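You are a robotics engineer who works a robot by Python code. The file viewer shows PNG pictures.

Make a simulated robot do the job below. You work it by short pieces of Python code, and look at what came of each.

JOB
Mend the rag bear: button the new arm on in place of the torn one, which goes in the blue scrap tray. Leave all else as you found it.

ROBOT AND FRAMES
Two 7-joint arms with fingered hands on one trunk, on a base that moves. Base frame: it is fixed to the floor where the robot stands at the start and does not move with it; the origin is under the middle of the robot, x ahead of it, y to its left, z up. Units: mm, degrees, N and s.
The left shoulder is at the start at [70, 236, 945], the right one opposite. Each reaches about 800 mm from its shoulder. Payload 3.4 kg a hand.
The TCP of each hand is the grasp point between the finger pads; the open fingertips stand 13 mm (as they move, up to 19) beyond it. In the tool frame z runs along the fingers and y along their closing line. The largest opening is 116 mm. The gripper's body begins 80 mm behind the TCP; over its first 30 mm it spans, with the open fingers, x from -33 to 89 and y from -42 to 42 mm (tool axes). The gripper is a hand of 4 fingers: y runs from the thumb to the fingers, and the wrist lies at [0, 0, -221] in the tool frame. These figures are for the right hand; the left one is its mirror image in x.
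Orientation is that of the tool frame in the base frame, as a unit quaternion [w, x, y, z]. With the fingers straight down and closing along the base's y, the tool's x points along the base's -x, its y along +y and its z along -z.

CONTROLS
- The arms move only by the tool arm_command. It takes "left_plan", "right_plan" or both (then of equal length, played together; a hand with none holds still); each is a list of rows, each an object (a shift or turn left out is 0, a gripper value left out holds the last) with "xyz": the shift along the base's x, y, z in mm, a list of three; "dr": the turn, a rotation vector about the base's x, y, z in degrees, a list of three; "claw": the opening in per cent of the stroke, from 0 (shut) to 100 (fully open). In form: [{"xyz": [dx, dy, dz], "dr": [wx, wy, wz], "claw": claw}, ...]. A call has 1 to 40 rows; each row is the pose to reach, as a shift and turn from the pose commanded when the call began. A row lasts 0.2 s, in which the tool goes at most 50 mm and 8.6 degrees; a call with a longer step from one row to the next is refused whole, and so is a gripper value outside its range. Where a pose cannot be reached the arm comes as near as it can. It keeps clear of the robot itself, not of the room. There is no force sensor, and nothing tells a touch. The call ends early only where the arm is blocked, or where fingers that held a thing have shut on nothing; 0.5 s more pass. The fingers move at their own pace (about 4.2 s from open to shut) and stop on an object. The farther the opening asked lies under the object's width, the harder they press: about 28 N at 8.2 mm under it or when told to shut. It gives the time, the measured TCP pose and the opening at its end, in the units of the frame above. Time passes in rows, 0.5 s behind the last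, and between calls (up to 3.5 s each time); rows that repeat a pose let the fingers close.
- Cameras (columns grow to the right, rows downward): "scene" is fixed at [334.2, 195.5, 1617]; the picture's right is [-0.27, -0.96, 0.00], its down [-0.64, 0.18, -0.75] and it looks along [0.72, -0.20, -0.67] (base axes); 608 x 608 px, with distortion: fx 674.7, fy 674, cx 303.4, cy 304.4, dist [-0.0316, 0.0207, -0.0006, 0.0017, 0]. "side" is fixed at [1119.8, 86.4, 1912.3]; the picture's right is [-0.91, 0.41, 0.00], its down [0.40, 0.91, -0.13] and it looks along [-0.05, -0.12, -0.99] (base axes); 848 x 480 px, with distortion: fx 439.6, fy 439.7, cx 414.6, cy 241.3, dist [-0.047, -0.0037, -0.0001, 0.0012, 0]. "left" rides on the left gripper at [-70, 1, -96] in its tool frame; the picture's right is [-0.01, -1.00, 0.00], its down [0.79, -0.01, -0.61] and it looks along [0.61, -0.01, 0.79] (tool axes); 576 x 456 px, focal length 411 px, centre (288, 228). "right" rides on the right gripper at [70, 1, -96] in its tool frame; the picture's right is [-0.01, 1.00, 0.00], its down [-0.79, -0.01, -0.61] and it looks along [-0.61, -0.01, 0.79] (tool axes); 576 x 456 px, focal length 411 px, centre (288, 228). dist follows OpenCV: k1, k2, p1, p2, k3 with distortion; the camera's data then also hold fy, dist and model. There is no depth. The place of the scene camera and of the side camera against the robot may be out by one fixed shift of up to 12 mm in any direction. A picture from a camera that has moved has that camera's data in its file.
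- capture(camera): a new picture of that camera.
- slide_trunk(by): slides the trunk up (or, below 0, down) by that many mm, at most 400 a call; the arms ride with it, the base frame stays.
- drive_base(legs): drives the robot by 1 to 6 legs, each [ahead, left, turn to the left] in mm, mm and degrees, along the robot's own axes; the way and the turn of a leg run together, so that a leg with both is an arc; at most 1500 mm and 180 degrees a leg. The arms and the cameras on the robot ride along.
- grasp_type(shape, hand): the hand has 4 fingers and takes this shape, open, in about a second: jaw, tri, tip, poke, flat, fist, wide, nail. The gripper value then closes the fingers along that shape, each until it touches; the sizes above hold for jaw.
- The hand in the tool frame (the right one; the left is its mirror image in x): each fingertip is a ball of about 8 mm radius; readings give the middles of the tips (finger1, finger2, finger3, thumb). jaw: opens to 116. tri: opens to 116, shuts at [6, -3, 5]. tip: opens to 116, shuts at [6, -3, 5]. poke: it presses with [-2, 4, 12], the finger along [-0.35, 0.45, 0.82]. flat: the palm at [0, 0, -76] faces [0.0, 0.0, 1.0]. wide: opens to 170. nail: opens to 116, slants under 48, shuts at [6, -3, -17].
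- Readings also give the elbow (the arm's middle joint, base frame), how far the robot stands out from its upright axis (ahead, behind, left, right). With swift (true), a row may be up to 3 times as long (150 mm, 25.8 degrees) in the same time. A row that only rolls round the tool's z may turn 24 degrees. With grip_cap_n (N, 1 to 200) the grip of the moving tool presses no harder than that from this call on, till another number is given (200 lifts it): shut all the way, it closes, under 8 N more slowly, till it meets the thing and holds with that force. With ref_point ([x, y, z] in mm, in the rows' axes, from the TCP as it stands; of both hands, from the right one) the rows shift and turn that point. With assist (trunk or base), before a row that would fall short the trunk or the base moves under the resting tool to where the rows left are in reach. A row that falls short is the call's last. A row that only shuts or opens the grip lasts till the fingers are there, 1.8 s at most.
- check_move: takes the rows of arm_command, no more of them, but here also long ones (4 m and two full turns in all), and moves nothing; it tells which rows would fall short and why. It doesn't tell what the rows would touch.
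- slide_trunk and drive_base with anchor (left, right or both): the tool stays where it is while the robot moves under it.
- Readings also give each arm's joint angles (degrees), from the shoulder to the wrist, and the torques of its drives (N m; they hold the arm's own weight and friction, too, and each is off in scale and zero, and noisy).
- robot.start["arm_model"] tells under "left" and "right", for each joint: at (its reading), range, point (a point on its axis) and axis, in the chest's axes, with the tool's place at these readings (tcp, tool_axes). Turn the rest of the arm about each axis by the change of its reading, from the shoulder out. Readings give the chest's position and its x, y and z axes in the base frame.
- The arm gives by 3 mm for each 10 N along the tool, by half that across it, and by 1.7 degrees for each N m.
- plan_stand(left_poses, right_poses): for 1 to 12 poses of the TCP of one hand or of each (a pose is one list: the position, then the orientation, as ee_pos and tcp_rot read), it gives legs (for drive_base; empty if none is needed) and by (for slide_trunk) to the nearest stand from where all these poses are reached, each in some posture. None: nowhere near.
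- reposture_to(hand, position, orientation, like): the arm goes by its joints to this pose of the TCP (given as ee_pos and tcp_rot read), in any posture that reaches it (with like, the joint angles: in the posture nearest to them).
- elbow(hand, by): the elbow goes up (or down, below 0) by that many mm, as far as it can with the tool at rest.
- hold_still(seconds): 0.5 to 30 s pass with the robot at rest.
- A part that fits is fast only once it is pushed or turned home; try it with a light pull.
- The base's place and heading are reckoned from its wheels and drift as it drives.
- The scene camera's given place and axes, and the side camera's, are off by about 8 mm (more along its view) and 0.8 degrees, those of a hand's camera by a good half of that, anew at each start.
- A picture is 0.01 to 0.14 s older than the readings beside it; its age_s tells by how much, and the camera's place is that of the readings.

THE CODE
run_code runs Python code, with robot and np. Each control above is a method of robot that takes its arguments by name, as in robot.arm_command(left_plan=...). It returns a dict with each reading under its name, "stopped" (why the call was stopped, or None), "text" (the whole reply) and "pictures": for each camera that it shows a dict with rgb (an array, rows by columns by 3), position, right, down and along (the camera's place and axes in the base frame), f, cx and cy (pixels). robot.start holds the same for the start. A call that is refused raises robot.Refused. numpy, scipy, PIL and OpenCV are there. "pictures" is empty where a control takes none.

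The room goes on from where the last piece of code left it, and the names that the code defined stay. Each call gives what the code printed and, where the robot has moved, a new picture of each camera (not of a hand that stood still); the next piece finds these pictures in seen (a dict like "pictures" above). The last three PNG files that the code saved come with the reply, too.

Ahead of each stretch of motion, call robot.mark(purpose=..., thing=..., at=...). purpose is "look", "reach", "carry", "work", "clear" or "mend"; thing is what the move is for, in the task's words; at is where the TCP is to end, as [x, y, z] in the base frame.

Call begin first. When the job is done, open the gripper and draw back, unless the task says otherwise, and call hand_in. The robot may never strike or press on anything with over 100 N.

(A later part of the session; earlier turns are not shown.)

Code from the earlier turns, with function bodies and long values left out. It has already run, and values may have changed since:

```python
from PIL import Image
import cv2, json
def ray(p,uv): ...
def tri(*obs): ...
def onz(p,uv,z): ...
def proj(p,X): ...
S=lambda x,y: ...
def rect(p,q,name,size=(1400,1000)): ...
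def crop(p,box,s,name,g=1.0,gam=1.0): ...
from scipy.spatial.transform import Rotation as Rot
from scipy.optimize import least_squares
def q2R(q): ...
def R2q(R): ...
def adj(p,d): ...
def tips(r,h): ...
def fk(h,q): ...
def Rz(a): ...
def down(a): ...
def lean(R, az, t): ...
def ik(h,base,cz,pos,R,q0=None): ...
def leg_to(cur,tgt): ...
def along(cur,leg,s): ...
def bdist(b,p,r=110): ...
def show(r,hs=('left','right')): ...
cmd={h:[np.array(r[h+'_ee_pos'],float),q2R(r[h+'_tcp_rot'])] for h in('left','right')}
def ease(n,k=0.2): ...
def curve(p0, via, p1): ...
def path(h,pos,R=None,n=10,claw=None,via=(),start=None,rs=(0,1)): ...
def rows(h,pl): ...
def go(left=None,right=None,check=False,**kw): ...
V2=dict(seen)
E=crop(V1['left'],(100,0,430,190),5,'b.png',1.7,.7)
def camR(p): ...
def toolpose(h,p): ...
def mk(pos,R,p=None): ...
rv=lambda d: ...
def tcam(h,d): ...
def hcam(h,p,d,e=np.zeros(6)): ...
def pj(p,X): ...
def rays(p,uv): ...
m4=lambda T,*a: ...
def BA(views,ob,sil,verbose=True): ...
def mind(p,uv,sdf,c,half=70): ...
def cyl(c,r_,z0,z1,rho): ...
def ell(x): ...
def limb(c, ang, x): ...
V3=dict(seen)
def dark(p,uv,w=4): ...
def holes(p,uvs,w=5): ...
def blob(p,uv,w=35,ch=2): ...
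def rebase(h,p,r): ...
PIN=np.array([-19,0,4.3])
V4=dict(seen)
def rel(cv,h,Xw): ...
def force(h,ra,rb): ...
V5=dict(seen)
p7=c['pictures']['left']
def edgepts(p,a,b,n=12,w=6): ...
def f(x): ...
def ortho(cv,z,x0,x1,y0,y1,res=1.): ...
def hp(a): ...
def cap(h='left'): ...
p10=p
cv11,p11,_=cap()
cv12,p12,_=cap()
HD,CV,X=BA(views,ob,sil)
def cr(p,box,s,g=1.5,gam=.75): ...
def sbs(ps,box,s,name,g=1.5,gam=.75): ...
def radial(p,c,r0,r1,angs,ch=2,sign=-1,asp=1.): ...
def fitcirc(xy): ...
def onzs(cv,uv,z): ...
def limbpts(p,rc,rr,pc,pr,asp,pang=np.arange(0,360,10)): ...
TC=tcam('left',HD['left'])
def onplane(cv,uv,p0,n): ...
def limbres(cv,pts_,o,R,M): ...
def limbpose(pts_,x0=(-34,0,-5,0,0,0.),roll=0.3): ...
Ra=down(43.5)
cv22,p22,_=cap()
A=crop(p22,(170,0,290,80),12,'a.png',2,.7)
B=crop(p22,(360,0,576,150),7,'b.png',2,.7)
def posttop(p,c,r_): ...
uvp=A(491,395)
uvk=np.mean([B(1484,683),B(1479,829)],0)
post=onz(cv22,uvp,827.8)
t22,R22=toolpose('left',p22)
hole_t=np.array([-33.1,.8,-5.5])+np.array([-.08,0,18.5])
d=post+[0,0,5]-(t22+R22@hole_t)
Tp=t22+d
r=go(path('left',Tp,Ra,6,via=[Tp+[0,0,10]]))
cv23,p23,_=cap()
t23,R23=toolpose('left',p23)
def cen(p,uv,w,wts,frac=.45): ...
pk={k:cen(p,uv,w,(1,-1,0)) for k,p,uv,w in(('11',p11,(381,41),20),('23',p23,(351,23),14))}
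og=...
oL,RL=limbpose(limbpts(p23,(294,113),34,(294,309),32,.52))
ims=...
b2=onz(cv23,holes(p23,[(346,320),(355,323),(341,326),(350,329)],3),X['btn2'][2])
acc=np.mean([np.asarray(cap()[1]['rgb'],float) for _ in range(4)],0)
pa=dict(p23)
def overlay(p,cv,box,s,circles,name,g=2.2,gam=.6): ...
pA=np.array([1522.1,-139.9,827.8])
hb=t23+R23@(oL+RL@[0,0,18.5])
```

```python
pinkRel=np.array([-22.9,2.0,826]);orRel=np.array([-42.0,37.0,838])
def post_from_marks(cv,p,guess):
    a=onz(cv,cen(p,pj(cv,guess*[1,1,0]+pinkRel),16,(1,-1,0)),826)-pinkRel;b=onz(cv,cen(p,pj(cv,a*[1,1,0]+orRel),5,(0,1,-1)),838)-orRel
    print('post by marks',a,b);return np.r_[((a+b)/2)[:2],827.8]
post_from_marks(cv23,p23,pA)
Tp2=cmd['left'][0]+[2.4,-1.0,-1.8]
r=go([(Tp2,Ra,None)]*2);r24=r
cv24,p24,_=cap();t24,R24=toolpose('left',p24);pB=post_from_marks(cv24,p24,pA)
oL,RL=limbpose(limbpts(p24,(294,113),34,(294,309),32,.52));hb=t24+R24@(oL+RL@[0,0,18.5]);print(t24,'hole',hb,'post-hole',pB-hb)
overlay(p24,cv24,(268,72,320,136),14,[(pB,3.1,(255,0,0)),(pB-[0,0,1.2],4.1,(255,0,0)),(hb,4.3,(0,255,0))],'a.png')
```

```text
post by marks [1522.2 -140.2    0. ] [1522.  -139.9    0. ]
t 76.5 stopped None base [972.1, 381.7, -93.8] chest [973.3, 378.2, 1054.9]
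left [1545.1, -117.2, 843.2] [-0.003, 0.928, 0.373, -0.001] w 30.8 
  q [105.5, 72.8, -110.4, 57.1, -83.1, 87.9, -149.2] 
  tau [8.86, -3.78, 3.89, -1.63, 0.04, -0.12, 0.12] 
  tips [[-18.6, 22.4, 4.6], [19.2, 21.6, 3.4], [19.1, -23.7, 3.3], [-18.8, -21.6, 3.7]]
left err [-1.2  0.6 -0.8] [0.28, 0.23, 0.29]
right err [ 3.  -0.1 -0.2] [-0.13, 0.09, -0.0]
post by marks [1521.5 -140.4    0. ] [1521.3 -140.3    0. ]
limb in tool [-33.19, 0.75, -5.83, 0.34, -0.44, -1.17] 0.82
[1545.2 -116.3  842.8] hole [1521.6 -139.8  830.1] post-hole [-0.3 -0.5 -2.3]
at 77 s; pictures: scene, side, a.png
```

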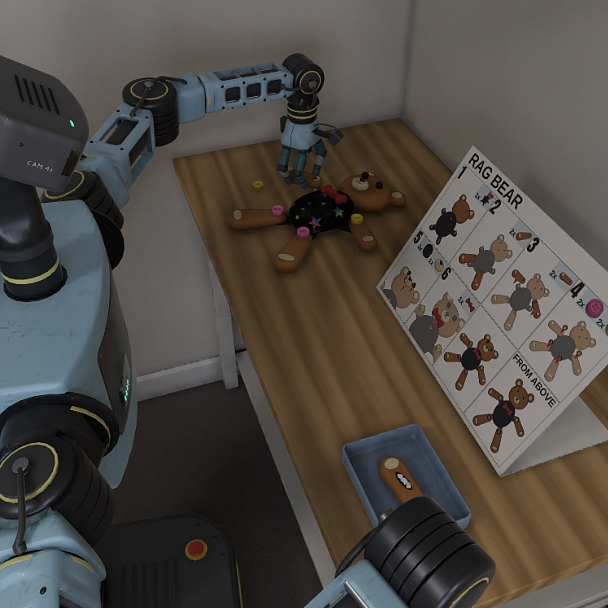

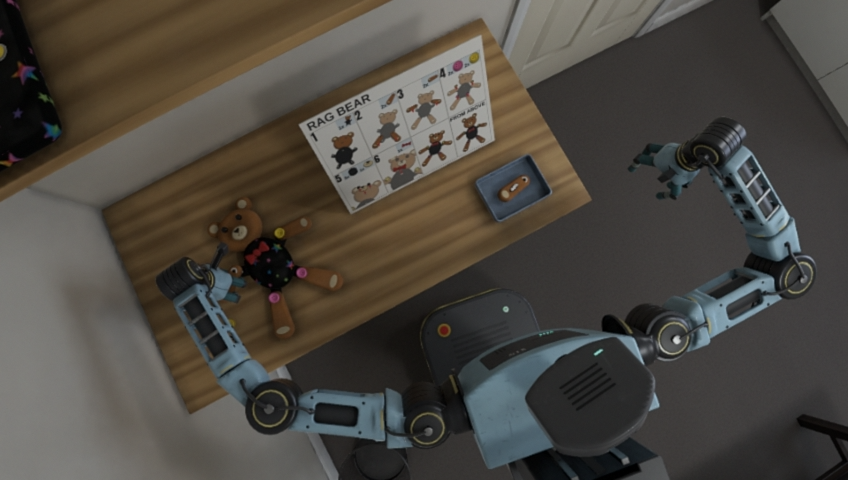

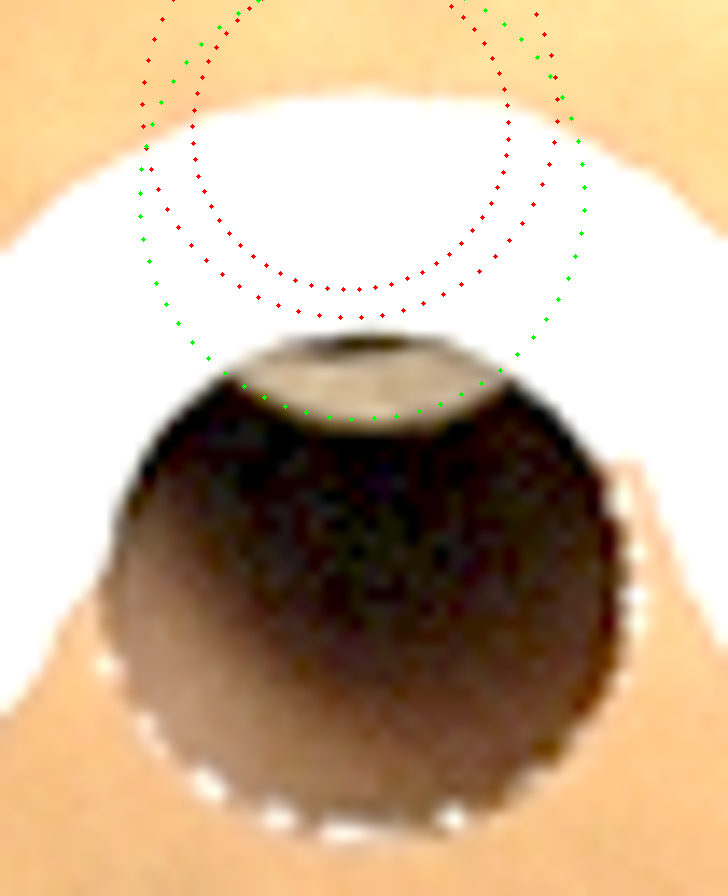

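```python
c0=cmd['left'][0]+[-.3,-.4,0]
robot.mark(purpose='work',thing='new arm: slide it down the post',at=(c0-[0,0,25.3]).round(1).tolist())
r=go([(c0-[0,0,z],Ra,None) for z in(1.5,3,5,7.5,10)]);r25=r
cv25,p25,_=cap();t25,R25=toolpose('left',p25);o2,R2_=limbpose(limbpts(p25,(294,113),34,(294,309),32,.52));print(t25,force('left',r24,r));crop(p25,(230,20,400,170),5,'a.png',2,.7)
if np.abs(o2-oL).max()<1.5 and t25[2]<t24[2]-8:
    r=go([(c0-[0,0,z],Ra,None) for z in(13.5,17.5,21,23.5,25.3)]);r26=r;print(force('left',r24,r))
    cv26,p26,_=cap();t26,R26=toolpose('left',p26);o2,R2_=limbpose(limbpts(p26,(294,113),34,(294,309),32,.52));print(t26,t26+R26@o2);sbs([p11,p26],(230,20,400,170),4,'b.png',2,.7)
```

```text
t 77.9 stopped None base [972.1, 381.7, -93.8] chest [972.8, 378.5, 1054.9]
left [1545.8, -116.7, 834.1] [-0.002, 0.928, 0.373, -0.001] w 30.9 
  q [104.0, 72.6, -110.5, 56.6, -82.5, 86.5, -149.5] 
  tau [7.91, -2.38, 3.35, -1.62, -0.21, -0.19, 0.14] 
  tips [[-18.6, 22.4, 4.6], [19.2, 21.6, 3.4], [19.1, -23.7, 3.3], [-18.8, -21.6, 3.7]]
left err [-0.2  1.5  0.1] [0.17, 0.19, 0.29]
right err [ 2.6  0.1 -0.3] [-0.13, 0.09, -0.0]
limb in tool [-33.21, 0.58, -6.17, 0.4, -0.8, -1.04] 0.92
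[1546.6 -116.1  833.9] [-1.2 -0.2  2.3]
t 79.1 stopped None base [972.1, 381.7, -93.8] chest [972.7, 378.3, 1054.9]
left [1546.2, -117.8, 820.7] [-0.002, 0.928, 0.373, -0.001] w 30.9 
  q [102.1, 72.7, -110.7, 56.8, -81.9, 84.5, -149.5] 
  tau [7.73, -0.86, 2.85, -2.04, -0.52, 0.09, 0.14] 
  tips [[-18.6, 22.4, 4.6], [19.2, 21.6, 3.4], [19.1, -23.7, 3.3], [-18.8, -21.6, 3.7]]
left err [0.2 0.4 2. ] [0.17, 0.19, 0.29]
right err [ 2.5 -0.1 -0.4] [-0.13, 0.09, -0.0]
[-2.5 -1.9  2.2]
limb in tool [-33.26, 0.54, -6.2, 0.42, -0.8, -1.04] 0.89
[1545.4 -116.7  819.3] [1521.8 -140.2  825.5]
at 79 s; pictures: scene, left, side, a.png, b.png
```

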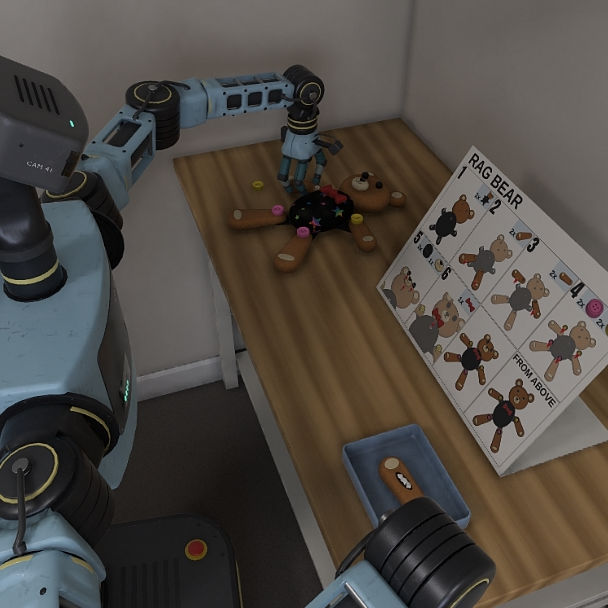

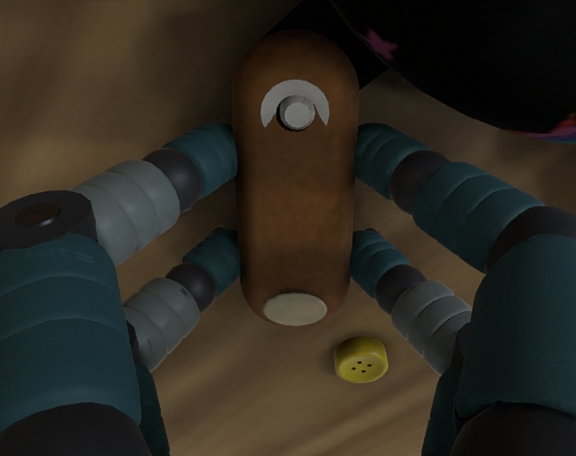

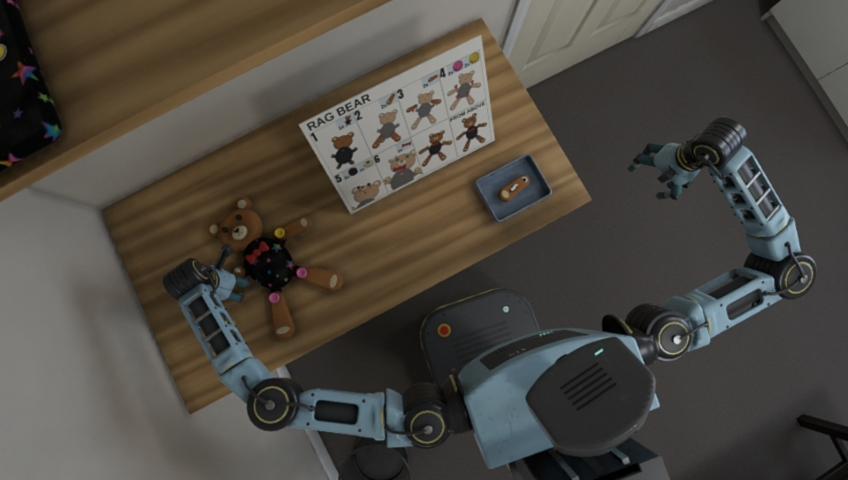

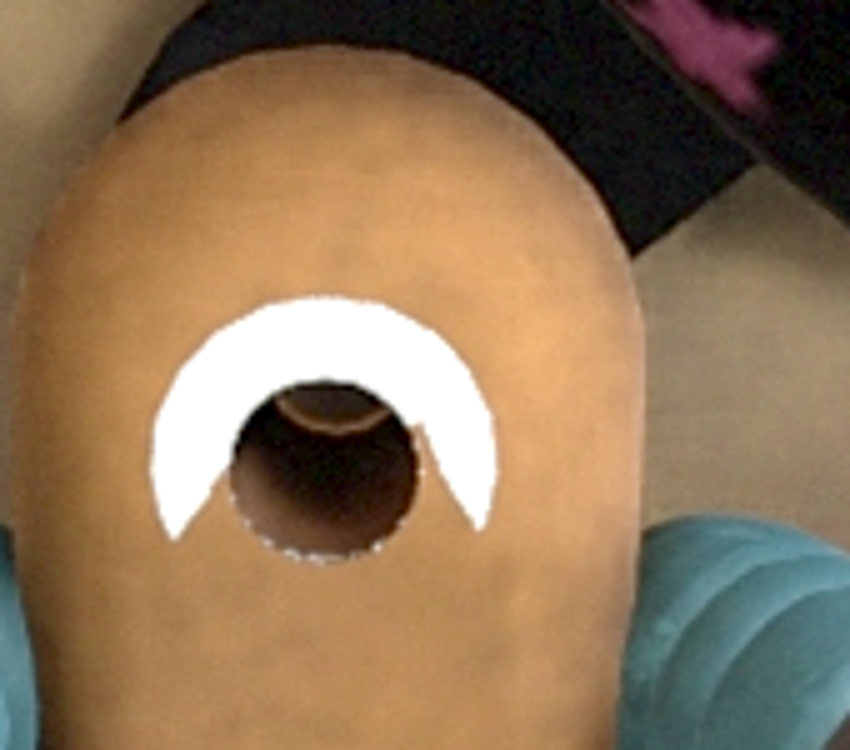

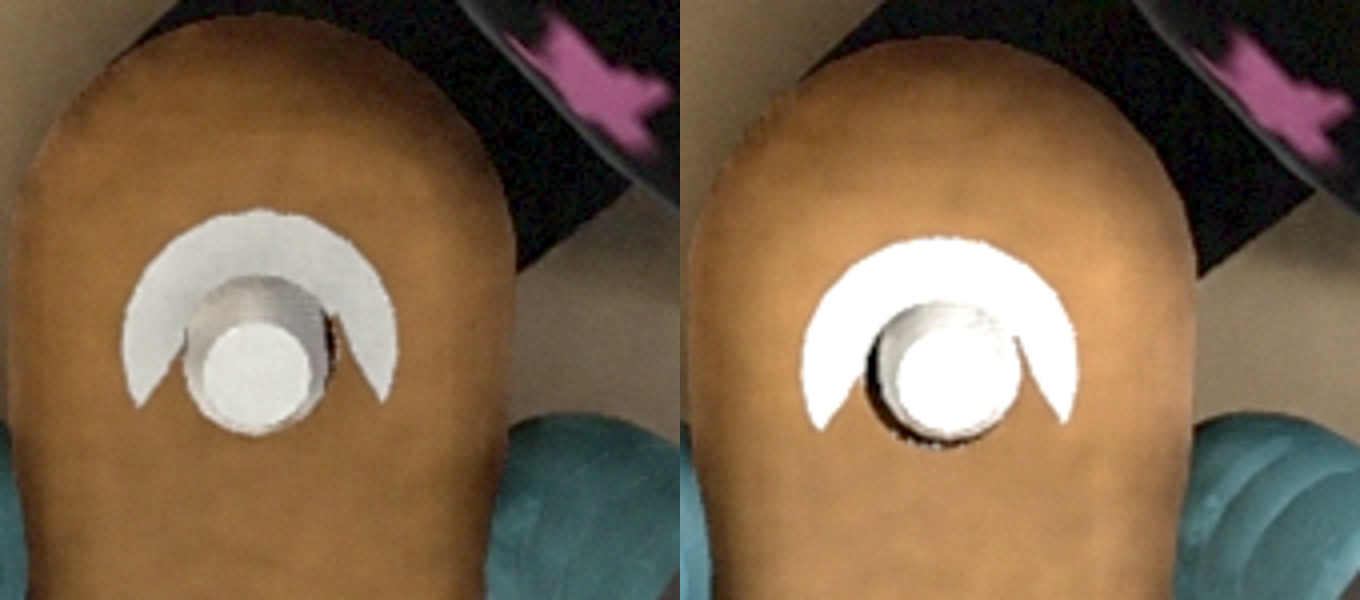

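```python
c1=cmd['left'][0]+[-.6,0,-3.5]
robot.mark(purpose='work',thing='new arm: press it home on the post',at=c1.round(1).tolist())
r=go(path('left',c1,Ra,3));r27=r;print(force('left',r24,r))
cv27,p27,_=cap();t27,R27=toolpose('left',p27);o2,R2_=limbpose(limbpts(p27,(294,113),34,(294,309),32,.52));print(t27,t27+R27@o2);sbs([p11,p27],(230,20,400,170),4,'b.png',1.6,.7)
```

```text
t 80.2 stopped None base [972.1, 381.8, -93.8] chest [972.9, 378.8, 1054.9]
left [1544.8, -117.0, 817.4] [-0.002, 0.927, 0.374, 0.002] w 30.4 
  q [101.7, 72.6, -110.8, 57.0, -82.0, 84.0, -149.1] 
  tau [6.92, -3.61, 2.7, -1.46, 0.41, -0.05, 0.14] 
  tips [[-18.6, 22.4, 4.6], [19.2, 21.6, 3.4], [19.1, -23.7, 3.3], [-18.8, -21.6, 3.7]]
left err [-0.6  1.2  2.2] [0.3, -0.13, 0.44]
right err [ 2.7  0.2 -0.2] [-0.13, 0.09, -0.0]
[ 1.2 -0.2  4.8]
limb in tool [-33.24, 0.51, -5.61, -0.01, 0.16, -1.06] 0.97
[1544.7 -116.3  817.9] [1521.2 -139.7  823.4]
at 80 s; pictures: scene, left, side, b.png
```

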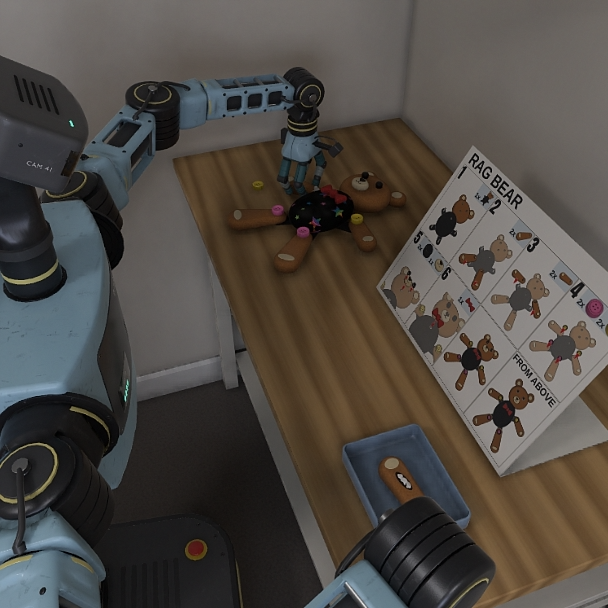

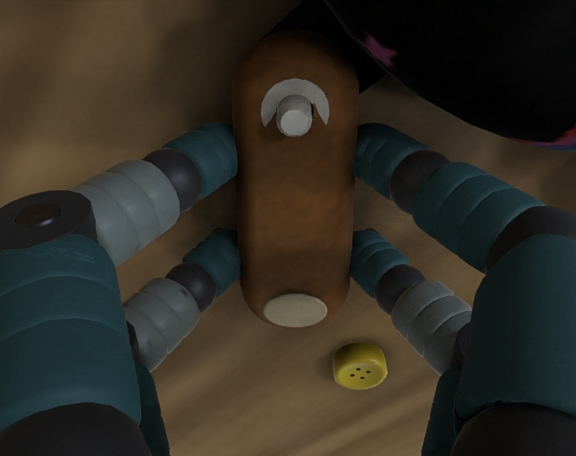

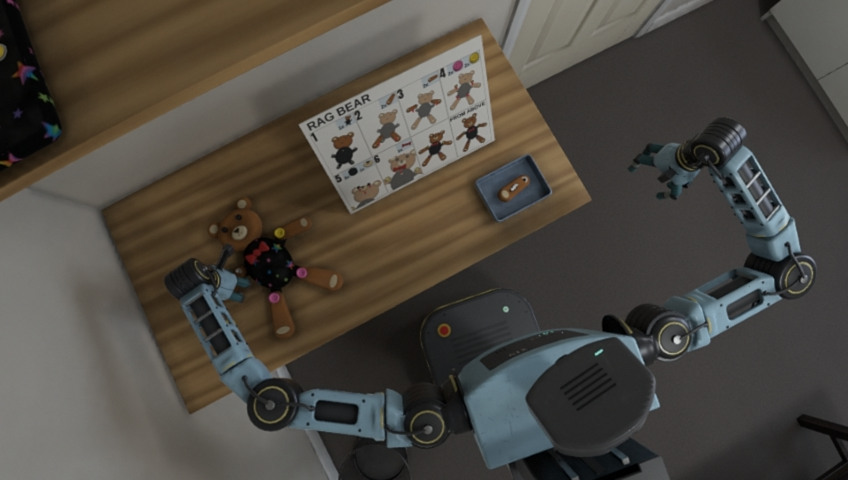

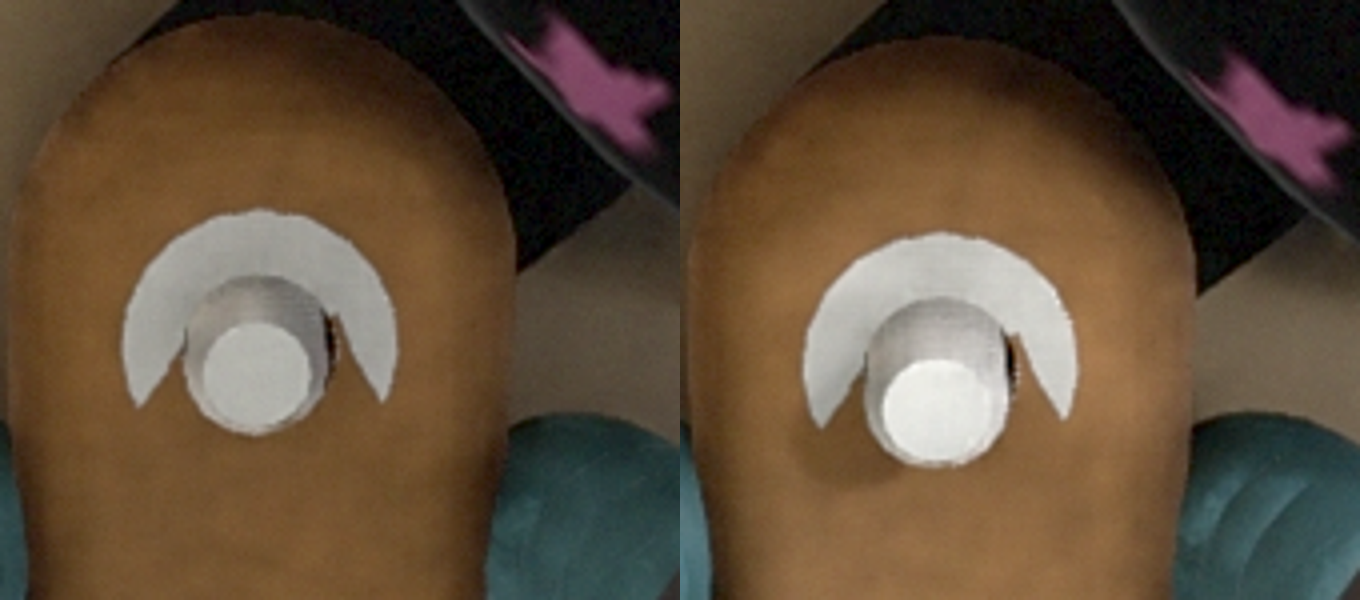

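```python
b2=onz(cv27,holes(p27,[(358,369),(368,372),(352,375),(362,378)],3),809);print(b2)
Rb2=lean(down(36),216,14);o=-Rb2@PIN
cmd['left'][0]=cmd['left'][0]+[-.5,1.2,0]   # standing offset between aim and reading
c1=cmd['left'][0].copy();Th=np.r_[b2[:2],829.]+o
pL=path('left',Th,Rb2,8,via=[c1+[0,0,55],Th+[-5,-10,28]],start=(c1+[0,0,32],Ra),claw=31)
go([(c1+[0,0,32],Ra,None)]+pL+[(Th-[0,0,22],Rb2,None)],check=True)
print(ik('left',r['robot x, y, heading'],1054,Th,Rb2,r['left_joint angles']))
robot.mark(purpose='clear',thing='new arm',at=(c1+[0,0,32]).round(1).tolist())
r=go([(c1+[0,0,1.5],Ra,42)]+path('left',c1+[0,0,32],Ra,4,start=(c1+[0,0,1.5],Ra)))
cv28,p28,_=cap();crop(p28,(130,0,460,350),2,'a.png',1.6,.7)
robot.mark(purpose='reach',thing='yellow button',at=(Th-[0,0,21]).round(1).tolist())
r=go(pL);r29=r
```

```text
[[357.82, 368.77], [367.8, 371.48], [351.97, 374.78], [361.85, 377.45]]
[1592.2  -26.2  809. ]
left max step 32.0 2.2357120862536153
every row is in reach
left fingertips at the last pose, as now bent (base frame): [[1605.0, -44.0, 807.0], [1635.0, -23.0, 816.0], [1609.0, 14.0, 816.0], [1580.0, -10.0, 807.0]]
(array([  70.6,   88. ,  -70.3,   72.5, -103.6,   96. , -156.5]), 0.0, array([1472.8,  243.7, 1051.4]))
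t 81.8 stopped None base [972.1, 381.7, -93.8] chest [973.2, 378.3, 1054.9]
left [1545.9, -116.3, 846.9] [-0.002, 0.928, 0.373, 0.0] w 48.2 
  q [105.1, 72.9, -109.1, 57.0, -83.8, 88.7, -149.2] 
  tau [8.5, -3.24, 3.51, -1.49, 0.12, 0.01, 0.15] 
  tips [[-18.9, 32.5, 5.0], [19.2, 31.6, 4.8], [18.7, -32.2, 3.8], [-18.1, -31.8, 4.2]]
left err [ 1.   0.7 -0.3] [0.21, 0.08, 0.29]
right err [ 2.9 -0.1 -0.2] [-0.13, 0.09, -0.0]
t 84.0 stopped None base [972.1, 381.7, -93.8] chest [973.4, 378.7, 1054.9]
left [1607.4, -16.7, 837.1] [-0.038, 0.943, 0.309, 0.116] w 34.8 
  q [108.1, 89.2, -108.9, 74.0, -102.3, 95.0, -155.7] 
  tau [5.61, -3.99, 4.53, -0.53, -0.22, 0.12, 0.17] 
  tips [[-19.2, 25.5, 5.3], [18.6, 25.7, 5.2], [18.6, -26.5, 4.9], [-18.6, -26.3, 4.4]]
left err [ 1.2 -0.7 -0.7] [0.01, -0.02, 0.29]
right err [ 3.1 -0.1 -0.2] [-0.13, 0.09, -0.0]
at 84 s; pictures: scene, left, side, a.png
```

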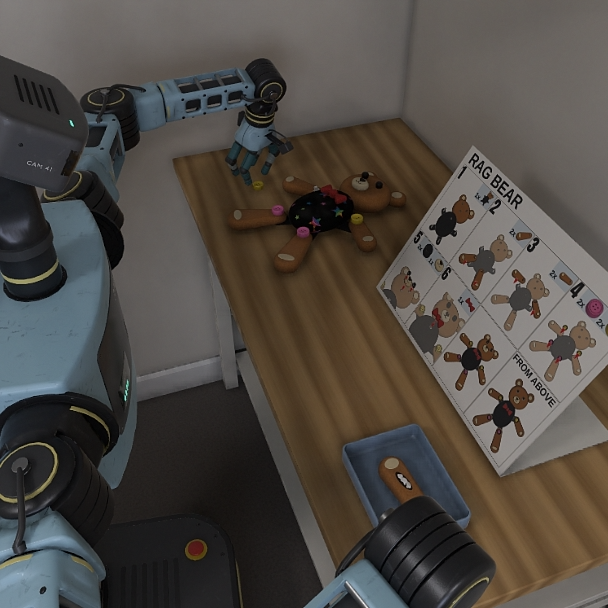

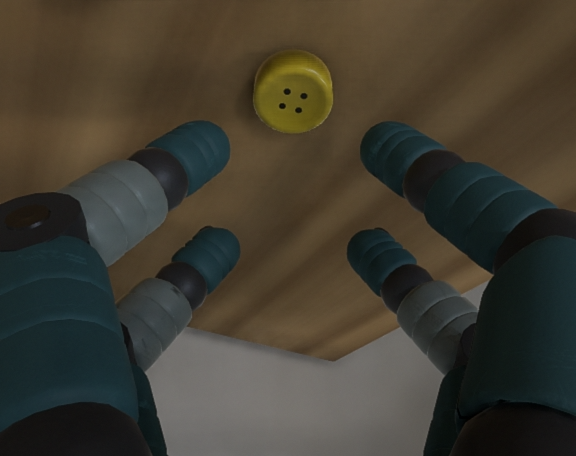

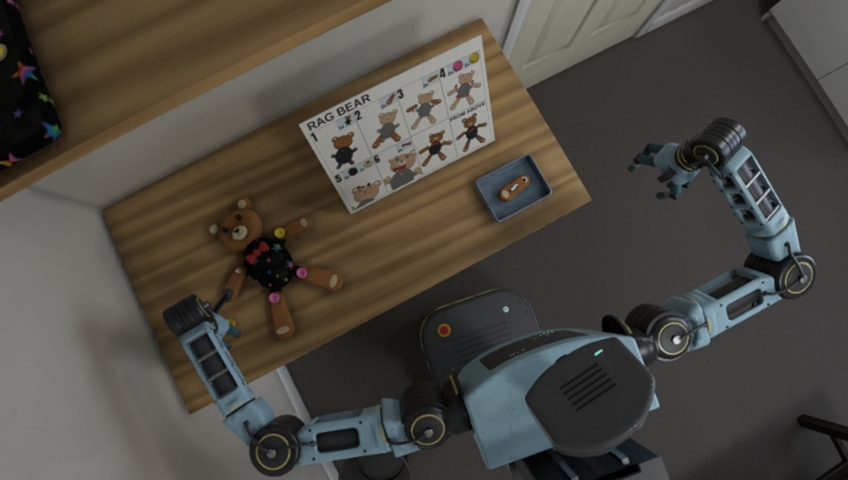

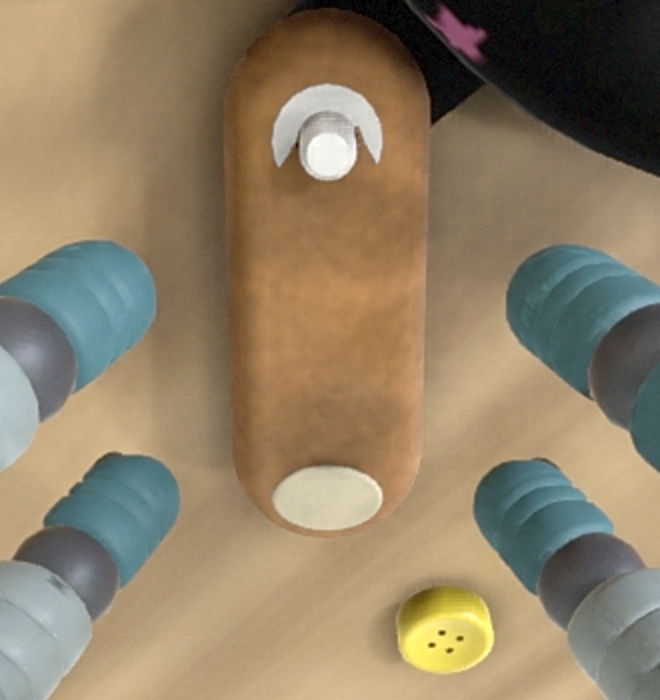

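```python
cv29,p29,_=cap();t29,R29=toolpose('left',p29)
def bsil(p,c,r_,angs=np.arange(0,360,10)): return radial(p,c,r_*.78,r_*1.22,angs,ch=(-.45,1,-.75))
def hl(p,uvs,w=5): return np.array([dark(p,uv,w) for uv in uvs])
def btnres(sl,hs,o,R,M):
    # frame: origin between the holes, z up. M: r,z0,z1,rho,hole radius
    sd=cyl([0,0,0],*M[:4]);a=mind(TC,sl,lambda Pn:sd((Pn-o)@R),o,25)
    h=(onplane(TC,hs,o,R[:,2])-o)@R;z=h[:,0]+1j*h[:,1];th=np.angle((z**4).sum())/4
    k=np.round((np.angle(z)-th)/(np.pi/2));e=z-M[4]*np.exp(1j*(th+k*np.pi/2))
    return np.r_[a/.12,e.real/.03,e.imag/.03]
BD={'3':(bsil(V3['left'],(294,86.5),39.5),hl(V3['left'],[(287,87),(304,89),(285,102),(302,104)]),toolpose('left',V3['left'])[1]),
'4':(bsil(V4['left'],(291.5,145.5),44),hl(V4['left'],[(284,149),(303,151),(281,163),(300,165)]),toolpose('left',V4['left'])[1]),
'29':(bsil(p29,(293,91),41),hl(p29,[(287,92),(304,96),(282,106),(299,110)]),R29)}
o3,o4=rel(CV['L3'],'left',X['btn']),rel(CV['L4'],'left',X['btn'])
s=least_squares(lambda x:np.r_[btnres(*BD['3'][:2],o3+x[5:8],BD['3'][2].T,x[:5]),btnres(*BD['4'][:2],o4+x[8:],BD['4'][2].T,x[:5]),x[5:]/.3],[12,-8.3,1.2,1.4,3.6,0,0,0,0,0,0],loss='soft_l1');BM=s.x[:5];print(np.round(s.x,2).tolist(),s.fun.std())
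def btnpose(sl,hs,Rt_,x0=(-19,0,3),tilt=.3):
    s=least_squares(lambda x:np.r_[btnres(sl,hs,x[:3],rv([x[3],x[4],0])@Rt_.T,BM),x[3:]/tilt],list(x0)+[0,0],loss='soft_l1')
    print('btn in tool',np.round(s.x,2).tolist(),round(s.fun.std(),2),'from pinch (world)',np.round(Rt_@(s.x[:3]-PIN),2).tolist());return s.x[:3],rv([s.x[3],s.x[4],0])@Rt_.T
btnpose(*BD['4'])
ob_,Rb_=btnpose(*BD['29'],(-24,0,24));print(t29,t29+R29@ob_)
```

```text
[11.51, -7.6, 0.24, -0.77, 3.65, 0.04, -0.02, -0.01, -0.03, 0.03, -0.11] 2.6714200412555202
btn in tool [-18.05, 1.01, 1.1, 0.09, -0.04] 1.37 from pinch (world) [0.66, -0.8, 3.33]
btn in tool [-26.07, 0.69, 21.16, 0.28, -0.04] 2.36 from pinch (world) [-1.81, -2.23, -18.06]
[1606.3  -16.4  836.7] [1590.5  -29.   809.9]
at 84 s; pictures: none, as the robot has not moved
```

```python
c2=cmd['left'][0]+[-1.6,-2.1,-21.3]
robot.mark(purpose='reach',thing='yellow button',at=c2.round(1).tolist())
r=go(path('left',c2,Rb2,5,via=[c2+[0,0,12]]));r30=r;print(force('left',r29,r))
```

```text
t 85.3 stopped None base [972.1, 381.7, -93.8] chest [972.6, 379.6, 1056.0]
left [1604.4, -18.1, 819.0] [-0.037, 0.943, 0.31, 0.115] w 35.3 
  q [105.6, 88.6, -110.1, 73.7, -101.0, 91.6, -154.7] 
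  tau [3.78, -4.33, 2.9, -0.29, 0.57, -0.24, 0.13] 
  tips [[-19.2, 25.5, 5.3], [18.6, 25.7, 5.2], [18.6, -26.5, 4.9], [-17.9, -26.0, 5.3]]
left err [-0.2 -0.   2.5] [-0.14, 0.05, 0.38]
right err [ 1.8 -0.5  0.2] [-0.13, 0.09, -0.0]
[1.5 1.3 7.2]
at 85 s; pictures: scene, left, side
```

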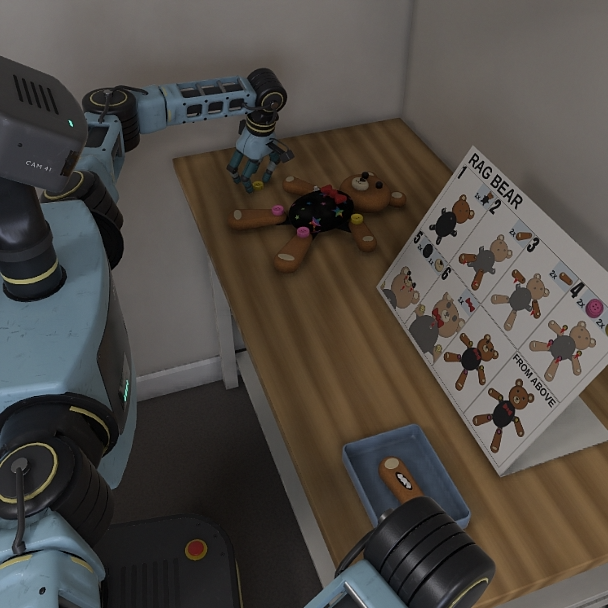

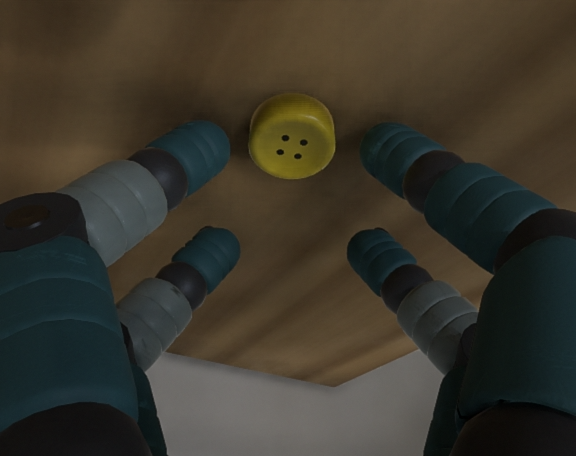

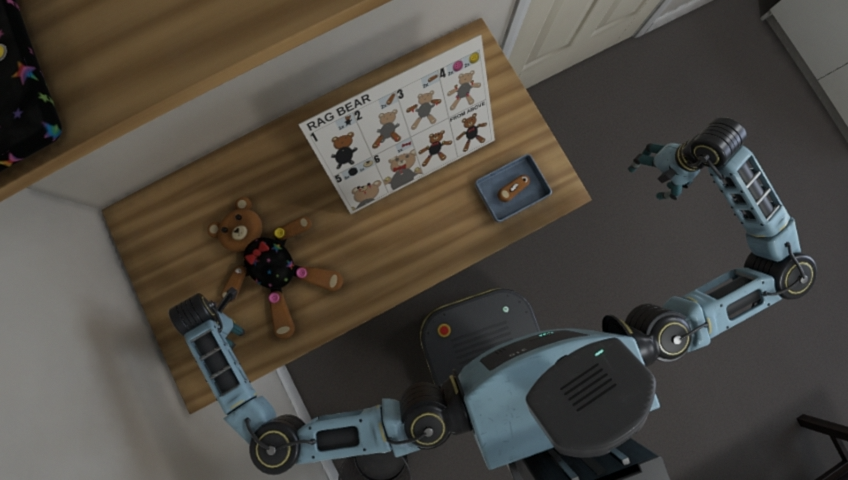

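```python
def capavg(n=6):
    L_=[cap() for _ in range(n)];p=dict(L_[-1][1]);p['rgb']=np.mean([np.asarray(x[1]['rgb'],np.float32) for x in L_],0);return hcam('left',p,HD['left']),p
cv30,p30=capavg();t30,R30=toolpose('left',p30)
def bsil(p,c,r_,angs=np.arange(0,360,10)):
    a=np.asarray(p['rgb'],np.float32)+2;q={'rgb':np.dstack([np.log(a[...,1]/a[...,0])*1.5+np.log(a[...,1])*.6]*3)};return radial(q,c,r_*.88,r_*1.15,angs,ch=0)
BD['3']=(bsil(V3['left'],(294,86.5),39.5),)+BD['3'][1:];BD['4']=(bsil(V4['left'],(291.5,145.5),44),)+BD['4'][1:];BD['29']=(bsil(p29,(293,91),41),)+BD['29'][1:]
BD['30']=(bsil(p30,(292,136),44),hl(p30,[(285,138),(304,142),(280,152),(298,156)]),R30)
s=least_squares(lambda x:np.r_[btnres(*BD['3'][:2],o3+x[5:8],BD['3'][2].T,x[:5]),btnres(*BD['4'][:2],o4+x[8:11],BD['4'][2].T,x[:5]),btnres(*BD['30'][:2],x[11:],R30.T,x[:5]),x[5:11]/.3],[12,-8.3,1.2,1.4,3.6,0,0,0,0,0,0,-19,0,3],loss='soft_l1');BM=s.x[:5];print(np.round(s.x,2).tolist(),s.fun.std())
btnpose(*BD['4']);btnpose(*BD['29'],(-24,0,24));ob_,Rb_=btnpose(*BD['30']);print(t30+R30@PIN,t30+R30@ob_)
def drawpts(p,box,s,pts_,name):
    im=cr(p,box,s,2,.7).copy()
    for u,v in pts_: cv2.circle(im,(int(round((u-box[0]+.5)*s-.5)),int(round((v-box[1]+.5)*s-.5))),2,(255,0,0),-1)
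    Image.fromarray(im).save(name)
drawpts(p30,(170,70,420,210),6,BD['30'][0],'a.png')
```

```text
[12.05, -8.17, 0.66, 0.58, 3.66, -0.02, -0.01, -0.15, 0.09, 0.02, 0.11, -19.27, 1.04, 4.55] 1.1144823650101854
btn in tool [-17.86, 1.0, 1.46, 0.19, 0.04] 0.41 from pinch (world) [0.89, -0.65, 3.02]
btn in tool [-25.72, 0.69, 22.09, -0.04, -0.21] 2.86 from pinch (world) [-1.35, -1.89, -18.88]
btn in tool [-19.27, 1.04, 4.54, 0.19, 0.01] 0.38 from pinch (world) [0.45, -0.96, -0.3]
[1590.8  -27.   809.9] [1591.2  -28.   809.6]
at 85 s; pictures: a.png
```

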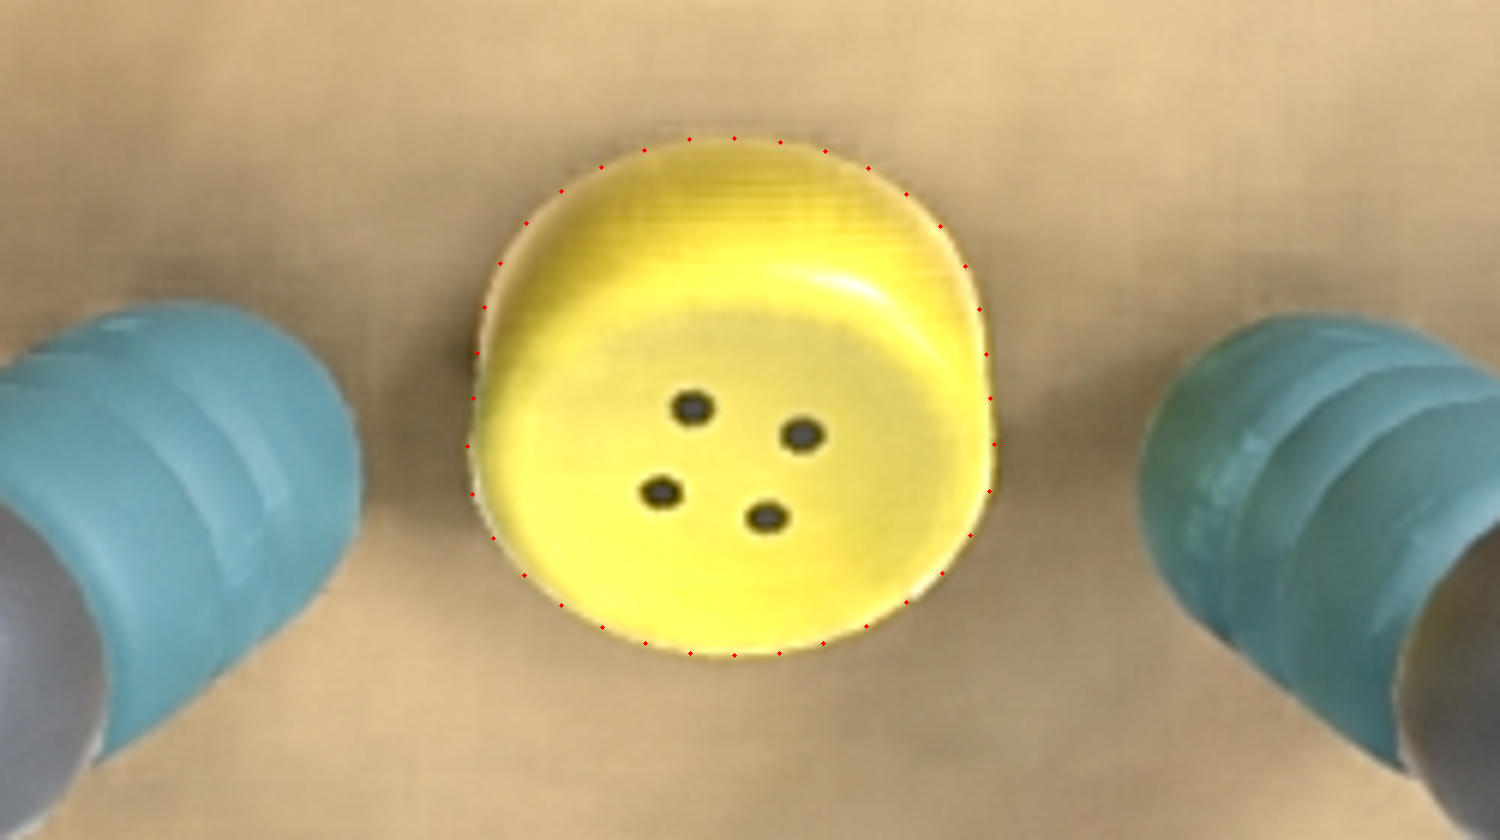

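```python
robot.mark(purpose='reach',thing='yellow button',at=c2.round(1).tolist())
r=go([(c2,Rb2,11)]);r31=r
cv31,p31,_=cap();crop(p31,(170,70,420,210),4,'a.png',2,.7)
if r['stopped'] is None and 14<r['left_grip_width']<26:
    robot.mark(purpose='carry',thing='yellow button onto the post',at=(np.array([1521.3,-140,831.5])+o).round(1).tolist())
    r=go([(c2+[0,0,z],Rb2,None) for z in(4,10,18,26,33)]);r32=r
```

```text
t 86.0 stopped None base [972.1, 381.7, -93.8] chest [973.2, 377.9, 1055.8]
left [1604.4, -18.7, 816.2] [-0.037, 0.943, 0.309, 0.115] w 24.0 
  q [105.5, 88.7, -110.2, 73.9, -100.9, 91.4, -154.5] 
  tau [5.06, -2.66, 3.23, -1.36, -0.18, -0.01, 0.19] 
  tips [[-19.2, 15.9, 2.2], [19.4, 3.1, -1.5], [19.0, -4.9, -0.8], [-17.7, -17.2, 2.2]]
left err [-0.2 -0.6 -0.3] [-0.13, 0.05, 0.28]
right err [ 1.9 -1.   0.1] [-0.13, 0.09, -0.0]
t 87.6 stopped None base [972.1, 381.7, -93.8] chest [973.6, 377.7, 1055.8]
left [1603.0, -19.1, 849.7] [-0.037, 0.943, 0.309, 0.115] w 18.3 
  q [107.8, 89.0, -106.5, 74.1, -102.8, 97.1, -155.8] 
  tau [5.59, -4.76, 4.2, -0.83, -0.2, 0.11, 0.17] 
  tips [[-18.8, 13.0, 3.0], [19.7, 6.2, 1.0], [18.8, -7.2, 1.0], [-18.5, -14.5, 2.2]]
left err [-1.6 -1.   0.2] [-0.13, 0.05, 0.28]
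right err [ 1.1 -1.3  0.7] [-0.13, 0.09, -0.0]
at 88 s; pictures: scene, left, side, a.png
```

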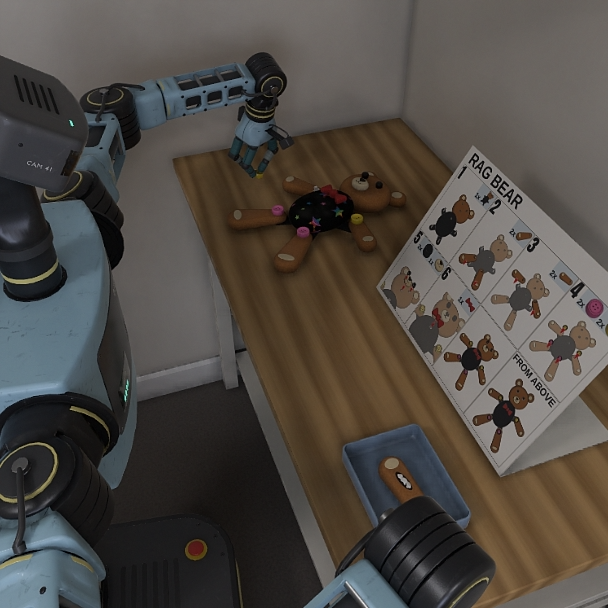

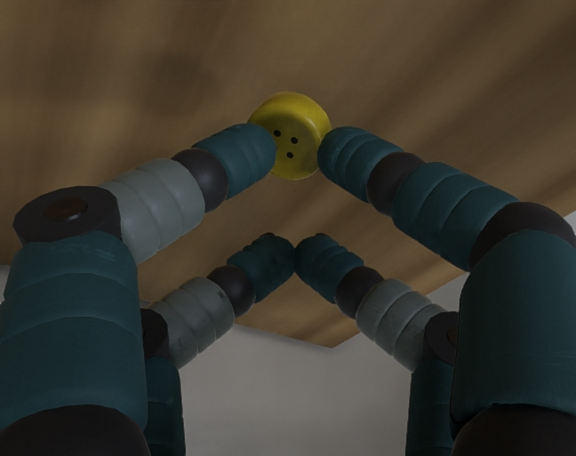

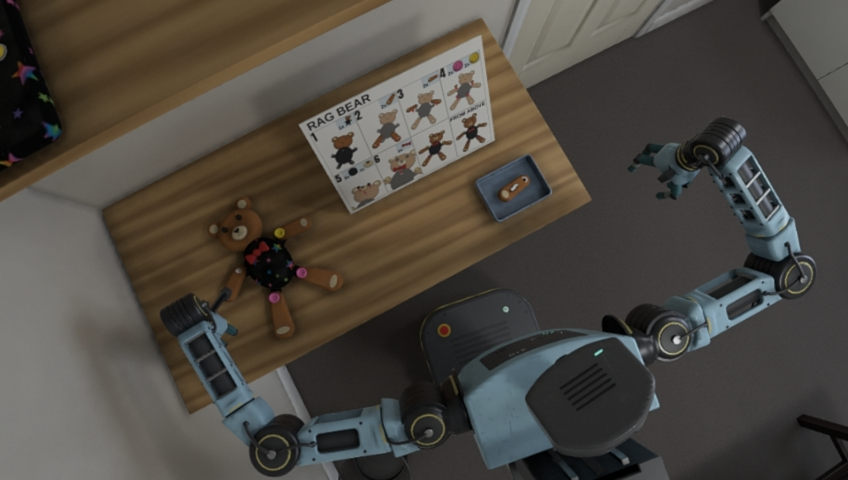

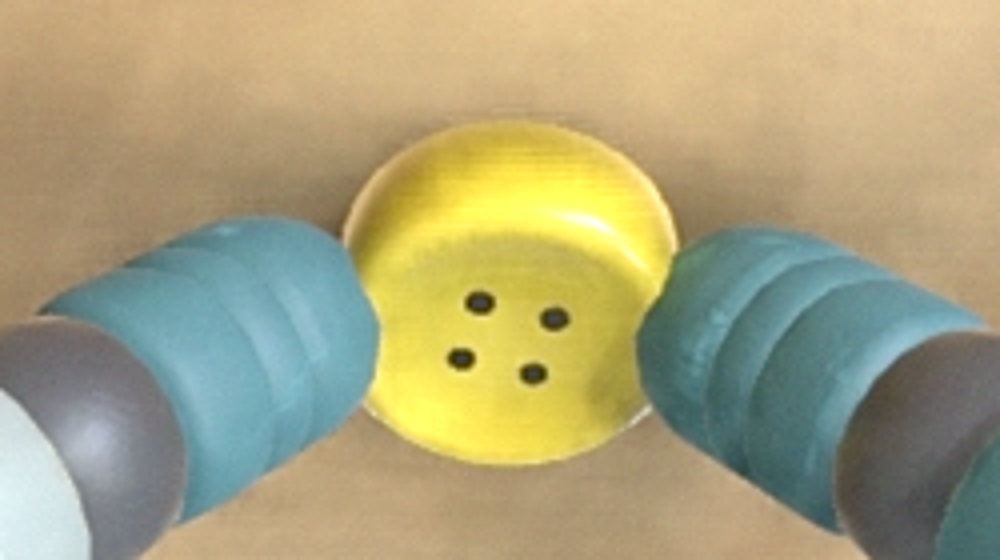

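```python
V32=dict(seen);cv32,p32,c=cap();sbs([V32['left'],p32],(170,20,420,210),3,'a.png',2,.7)
```

```text
at 88 s; pictures: a.png
```

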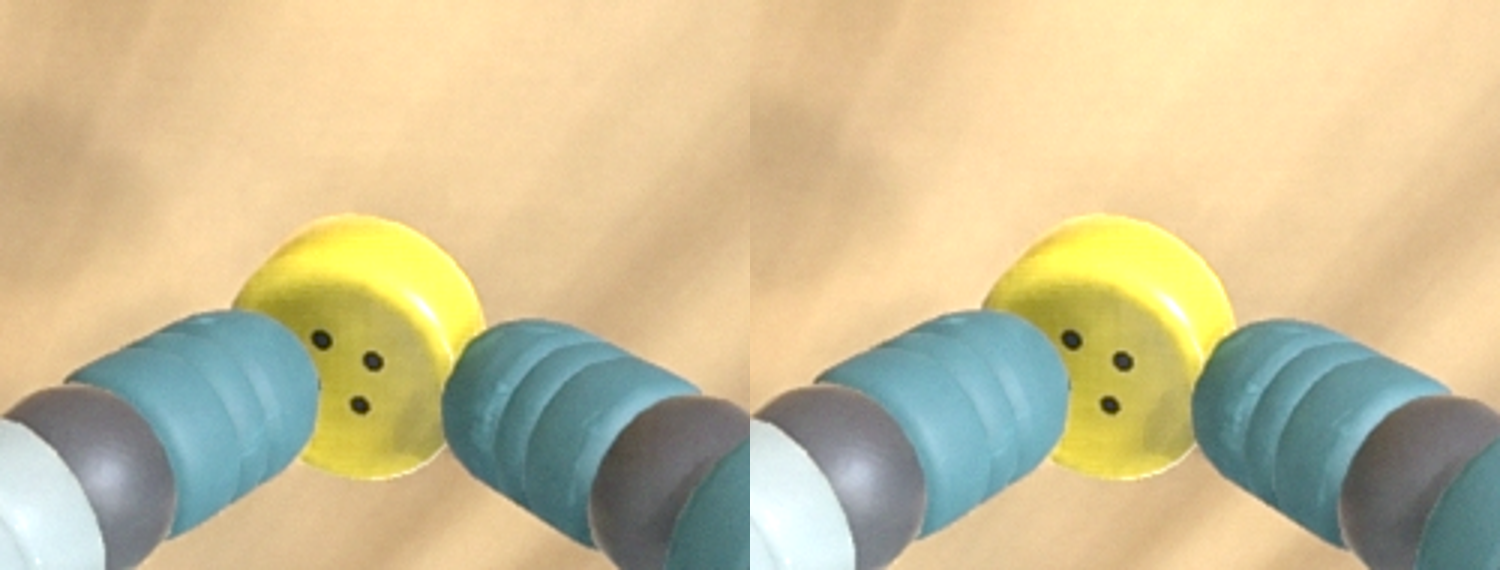

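```python
t31,R31=toolpose('left',p31);t32,R32=toolpose('left',p32)
an=np.r_[50:135:8,205:340:8]
o31,_=btnpose(bsil(p31,(297,142.5),44,an),hl(p31,[(290,145),(308,149),(285,159),(303,163)]),R31,tilt=10);print(t31+R31@PIN,t31+R31@o31)
t7,R7=toolpose('left',p7)
btnpose(bsil(p7,(293,145.5),44,an),hl(p7,[(284,149),(303,151),(282,163),(300,165)]),R7,tilt=10)
btnpose(bsil(V5['left'],(293,145.5),44,an),hl(V5['left'],[(284,149),(303,151),(282,163),(300,165)]),R7,tilt=10)
sl=bsil(p32,(290,135),44,np.r_[55:115:8,205:345:8]);o32,Rr32=btnpose(sl,hl(p32,[(277,133),(294,140),(290,155)],4),R32,tilt=50);print(t32+R32@PIN,t32+R32@o32,R32@Rr32[:,2])
drawpts(p32,(170,70,420,210),5,sl,'a.png')
```

```text
btn in tool [-18.15, -0.34, 2.36, 1.56, -0.27] 0.35 from pinch (world) [0.09, 0.49, 2.08]
[1590.   -27.4  808.2] [1590.1  -26.9  810.3]
btn in tool [-18.02, 0.73, 0.84, 1.28, 0.02] 4.66 from pinch (world) [0.48, -0.56, 3.59]
btn in tool [-17.89, 0.78, 1.26, 0.28, 0.11] 0.55 from pinch (world) [0.7, -0.49, 3.22]
btn in tool [-17.95, -0.56, 8.83, -19.59, 11.68] 25.35 from pinch (world) [1.37, 1.7, -4.14]
[1590.1  -27.4  840.4] [1591.5  -25.7  836.3] [-0.3  0.2  0.9]
at 88 s; pictures: a.png
```

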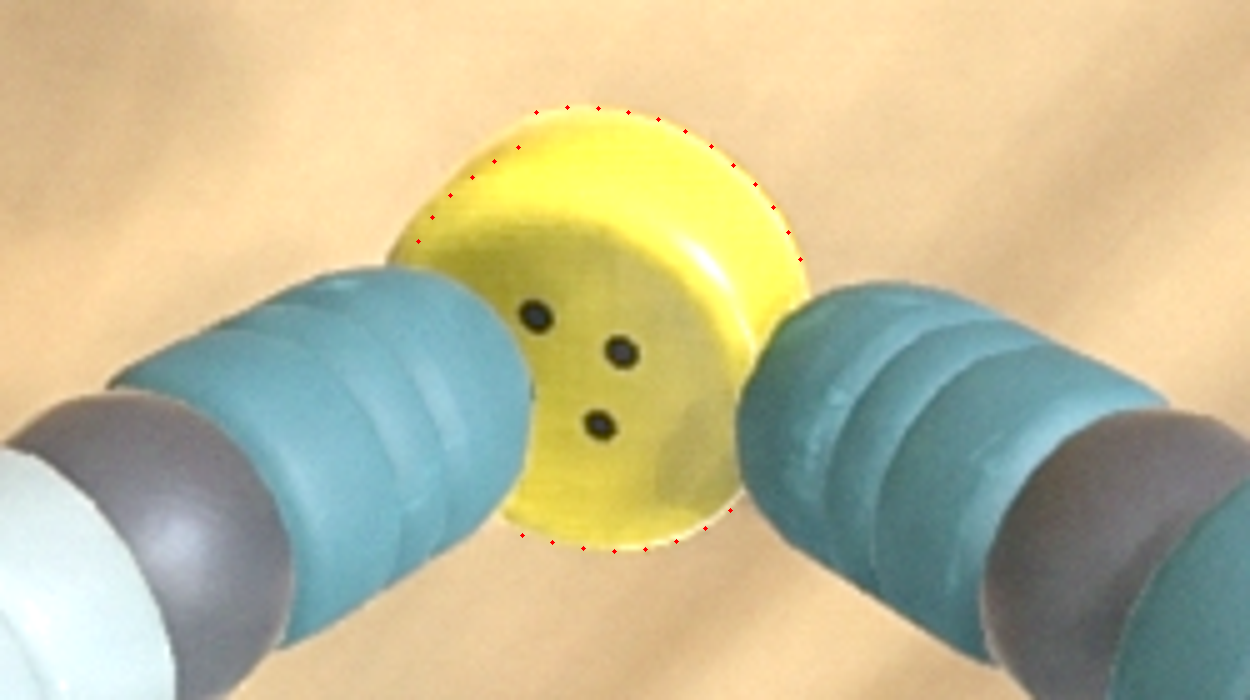

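```python
c3=cmd['left'][0]+[0,0,-24.5]
robot.mark(purpose='mend',thing='yellow button: set it down to grip it anew',at=c3.round(1).tolist())
r=go([(c3+[0,0,z],Rb2,None) for z in(13,4,0)]+[(c3,Rb2,None),(c3,Rb2,31)]);r33=r
```

```text
t 89.3 stopped None base [972.1, 381.7, -93.8] chest [973.7, 377.7, 1055.8]
left [1604.9, -17.8, 825.4] [-0.038, 0.943, 0.31, 0.115] w 35.5 
  q [104.8, 89.0, -108.1, 74.0, -101.5, 92.7, -154.9] 
  tau [5.78, -3.09, 4.32, -0.84, -0.12, 0.12, 0.15] 
  tips [[-19.4, 26.9, 4.0], [19.1, 24.8, 4.9], [19.8, -25.0, 4.4], [-18.0, -25.5, 5.0]]
left err [0.3 0.3 0.4] [-0.03, 0.08, 0.4]
right err [ 1.1 -1.4  0.7] [-0.13, 0.09, -0.0]
at 89 s; pictures: scene, left, side
```

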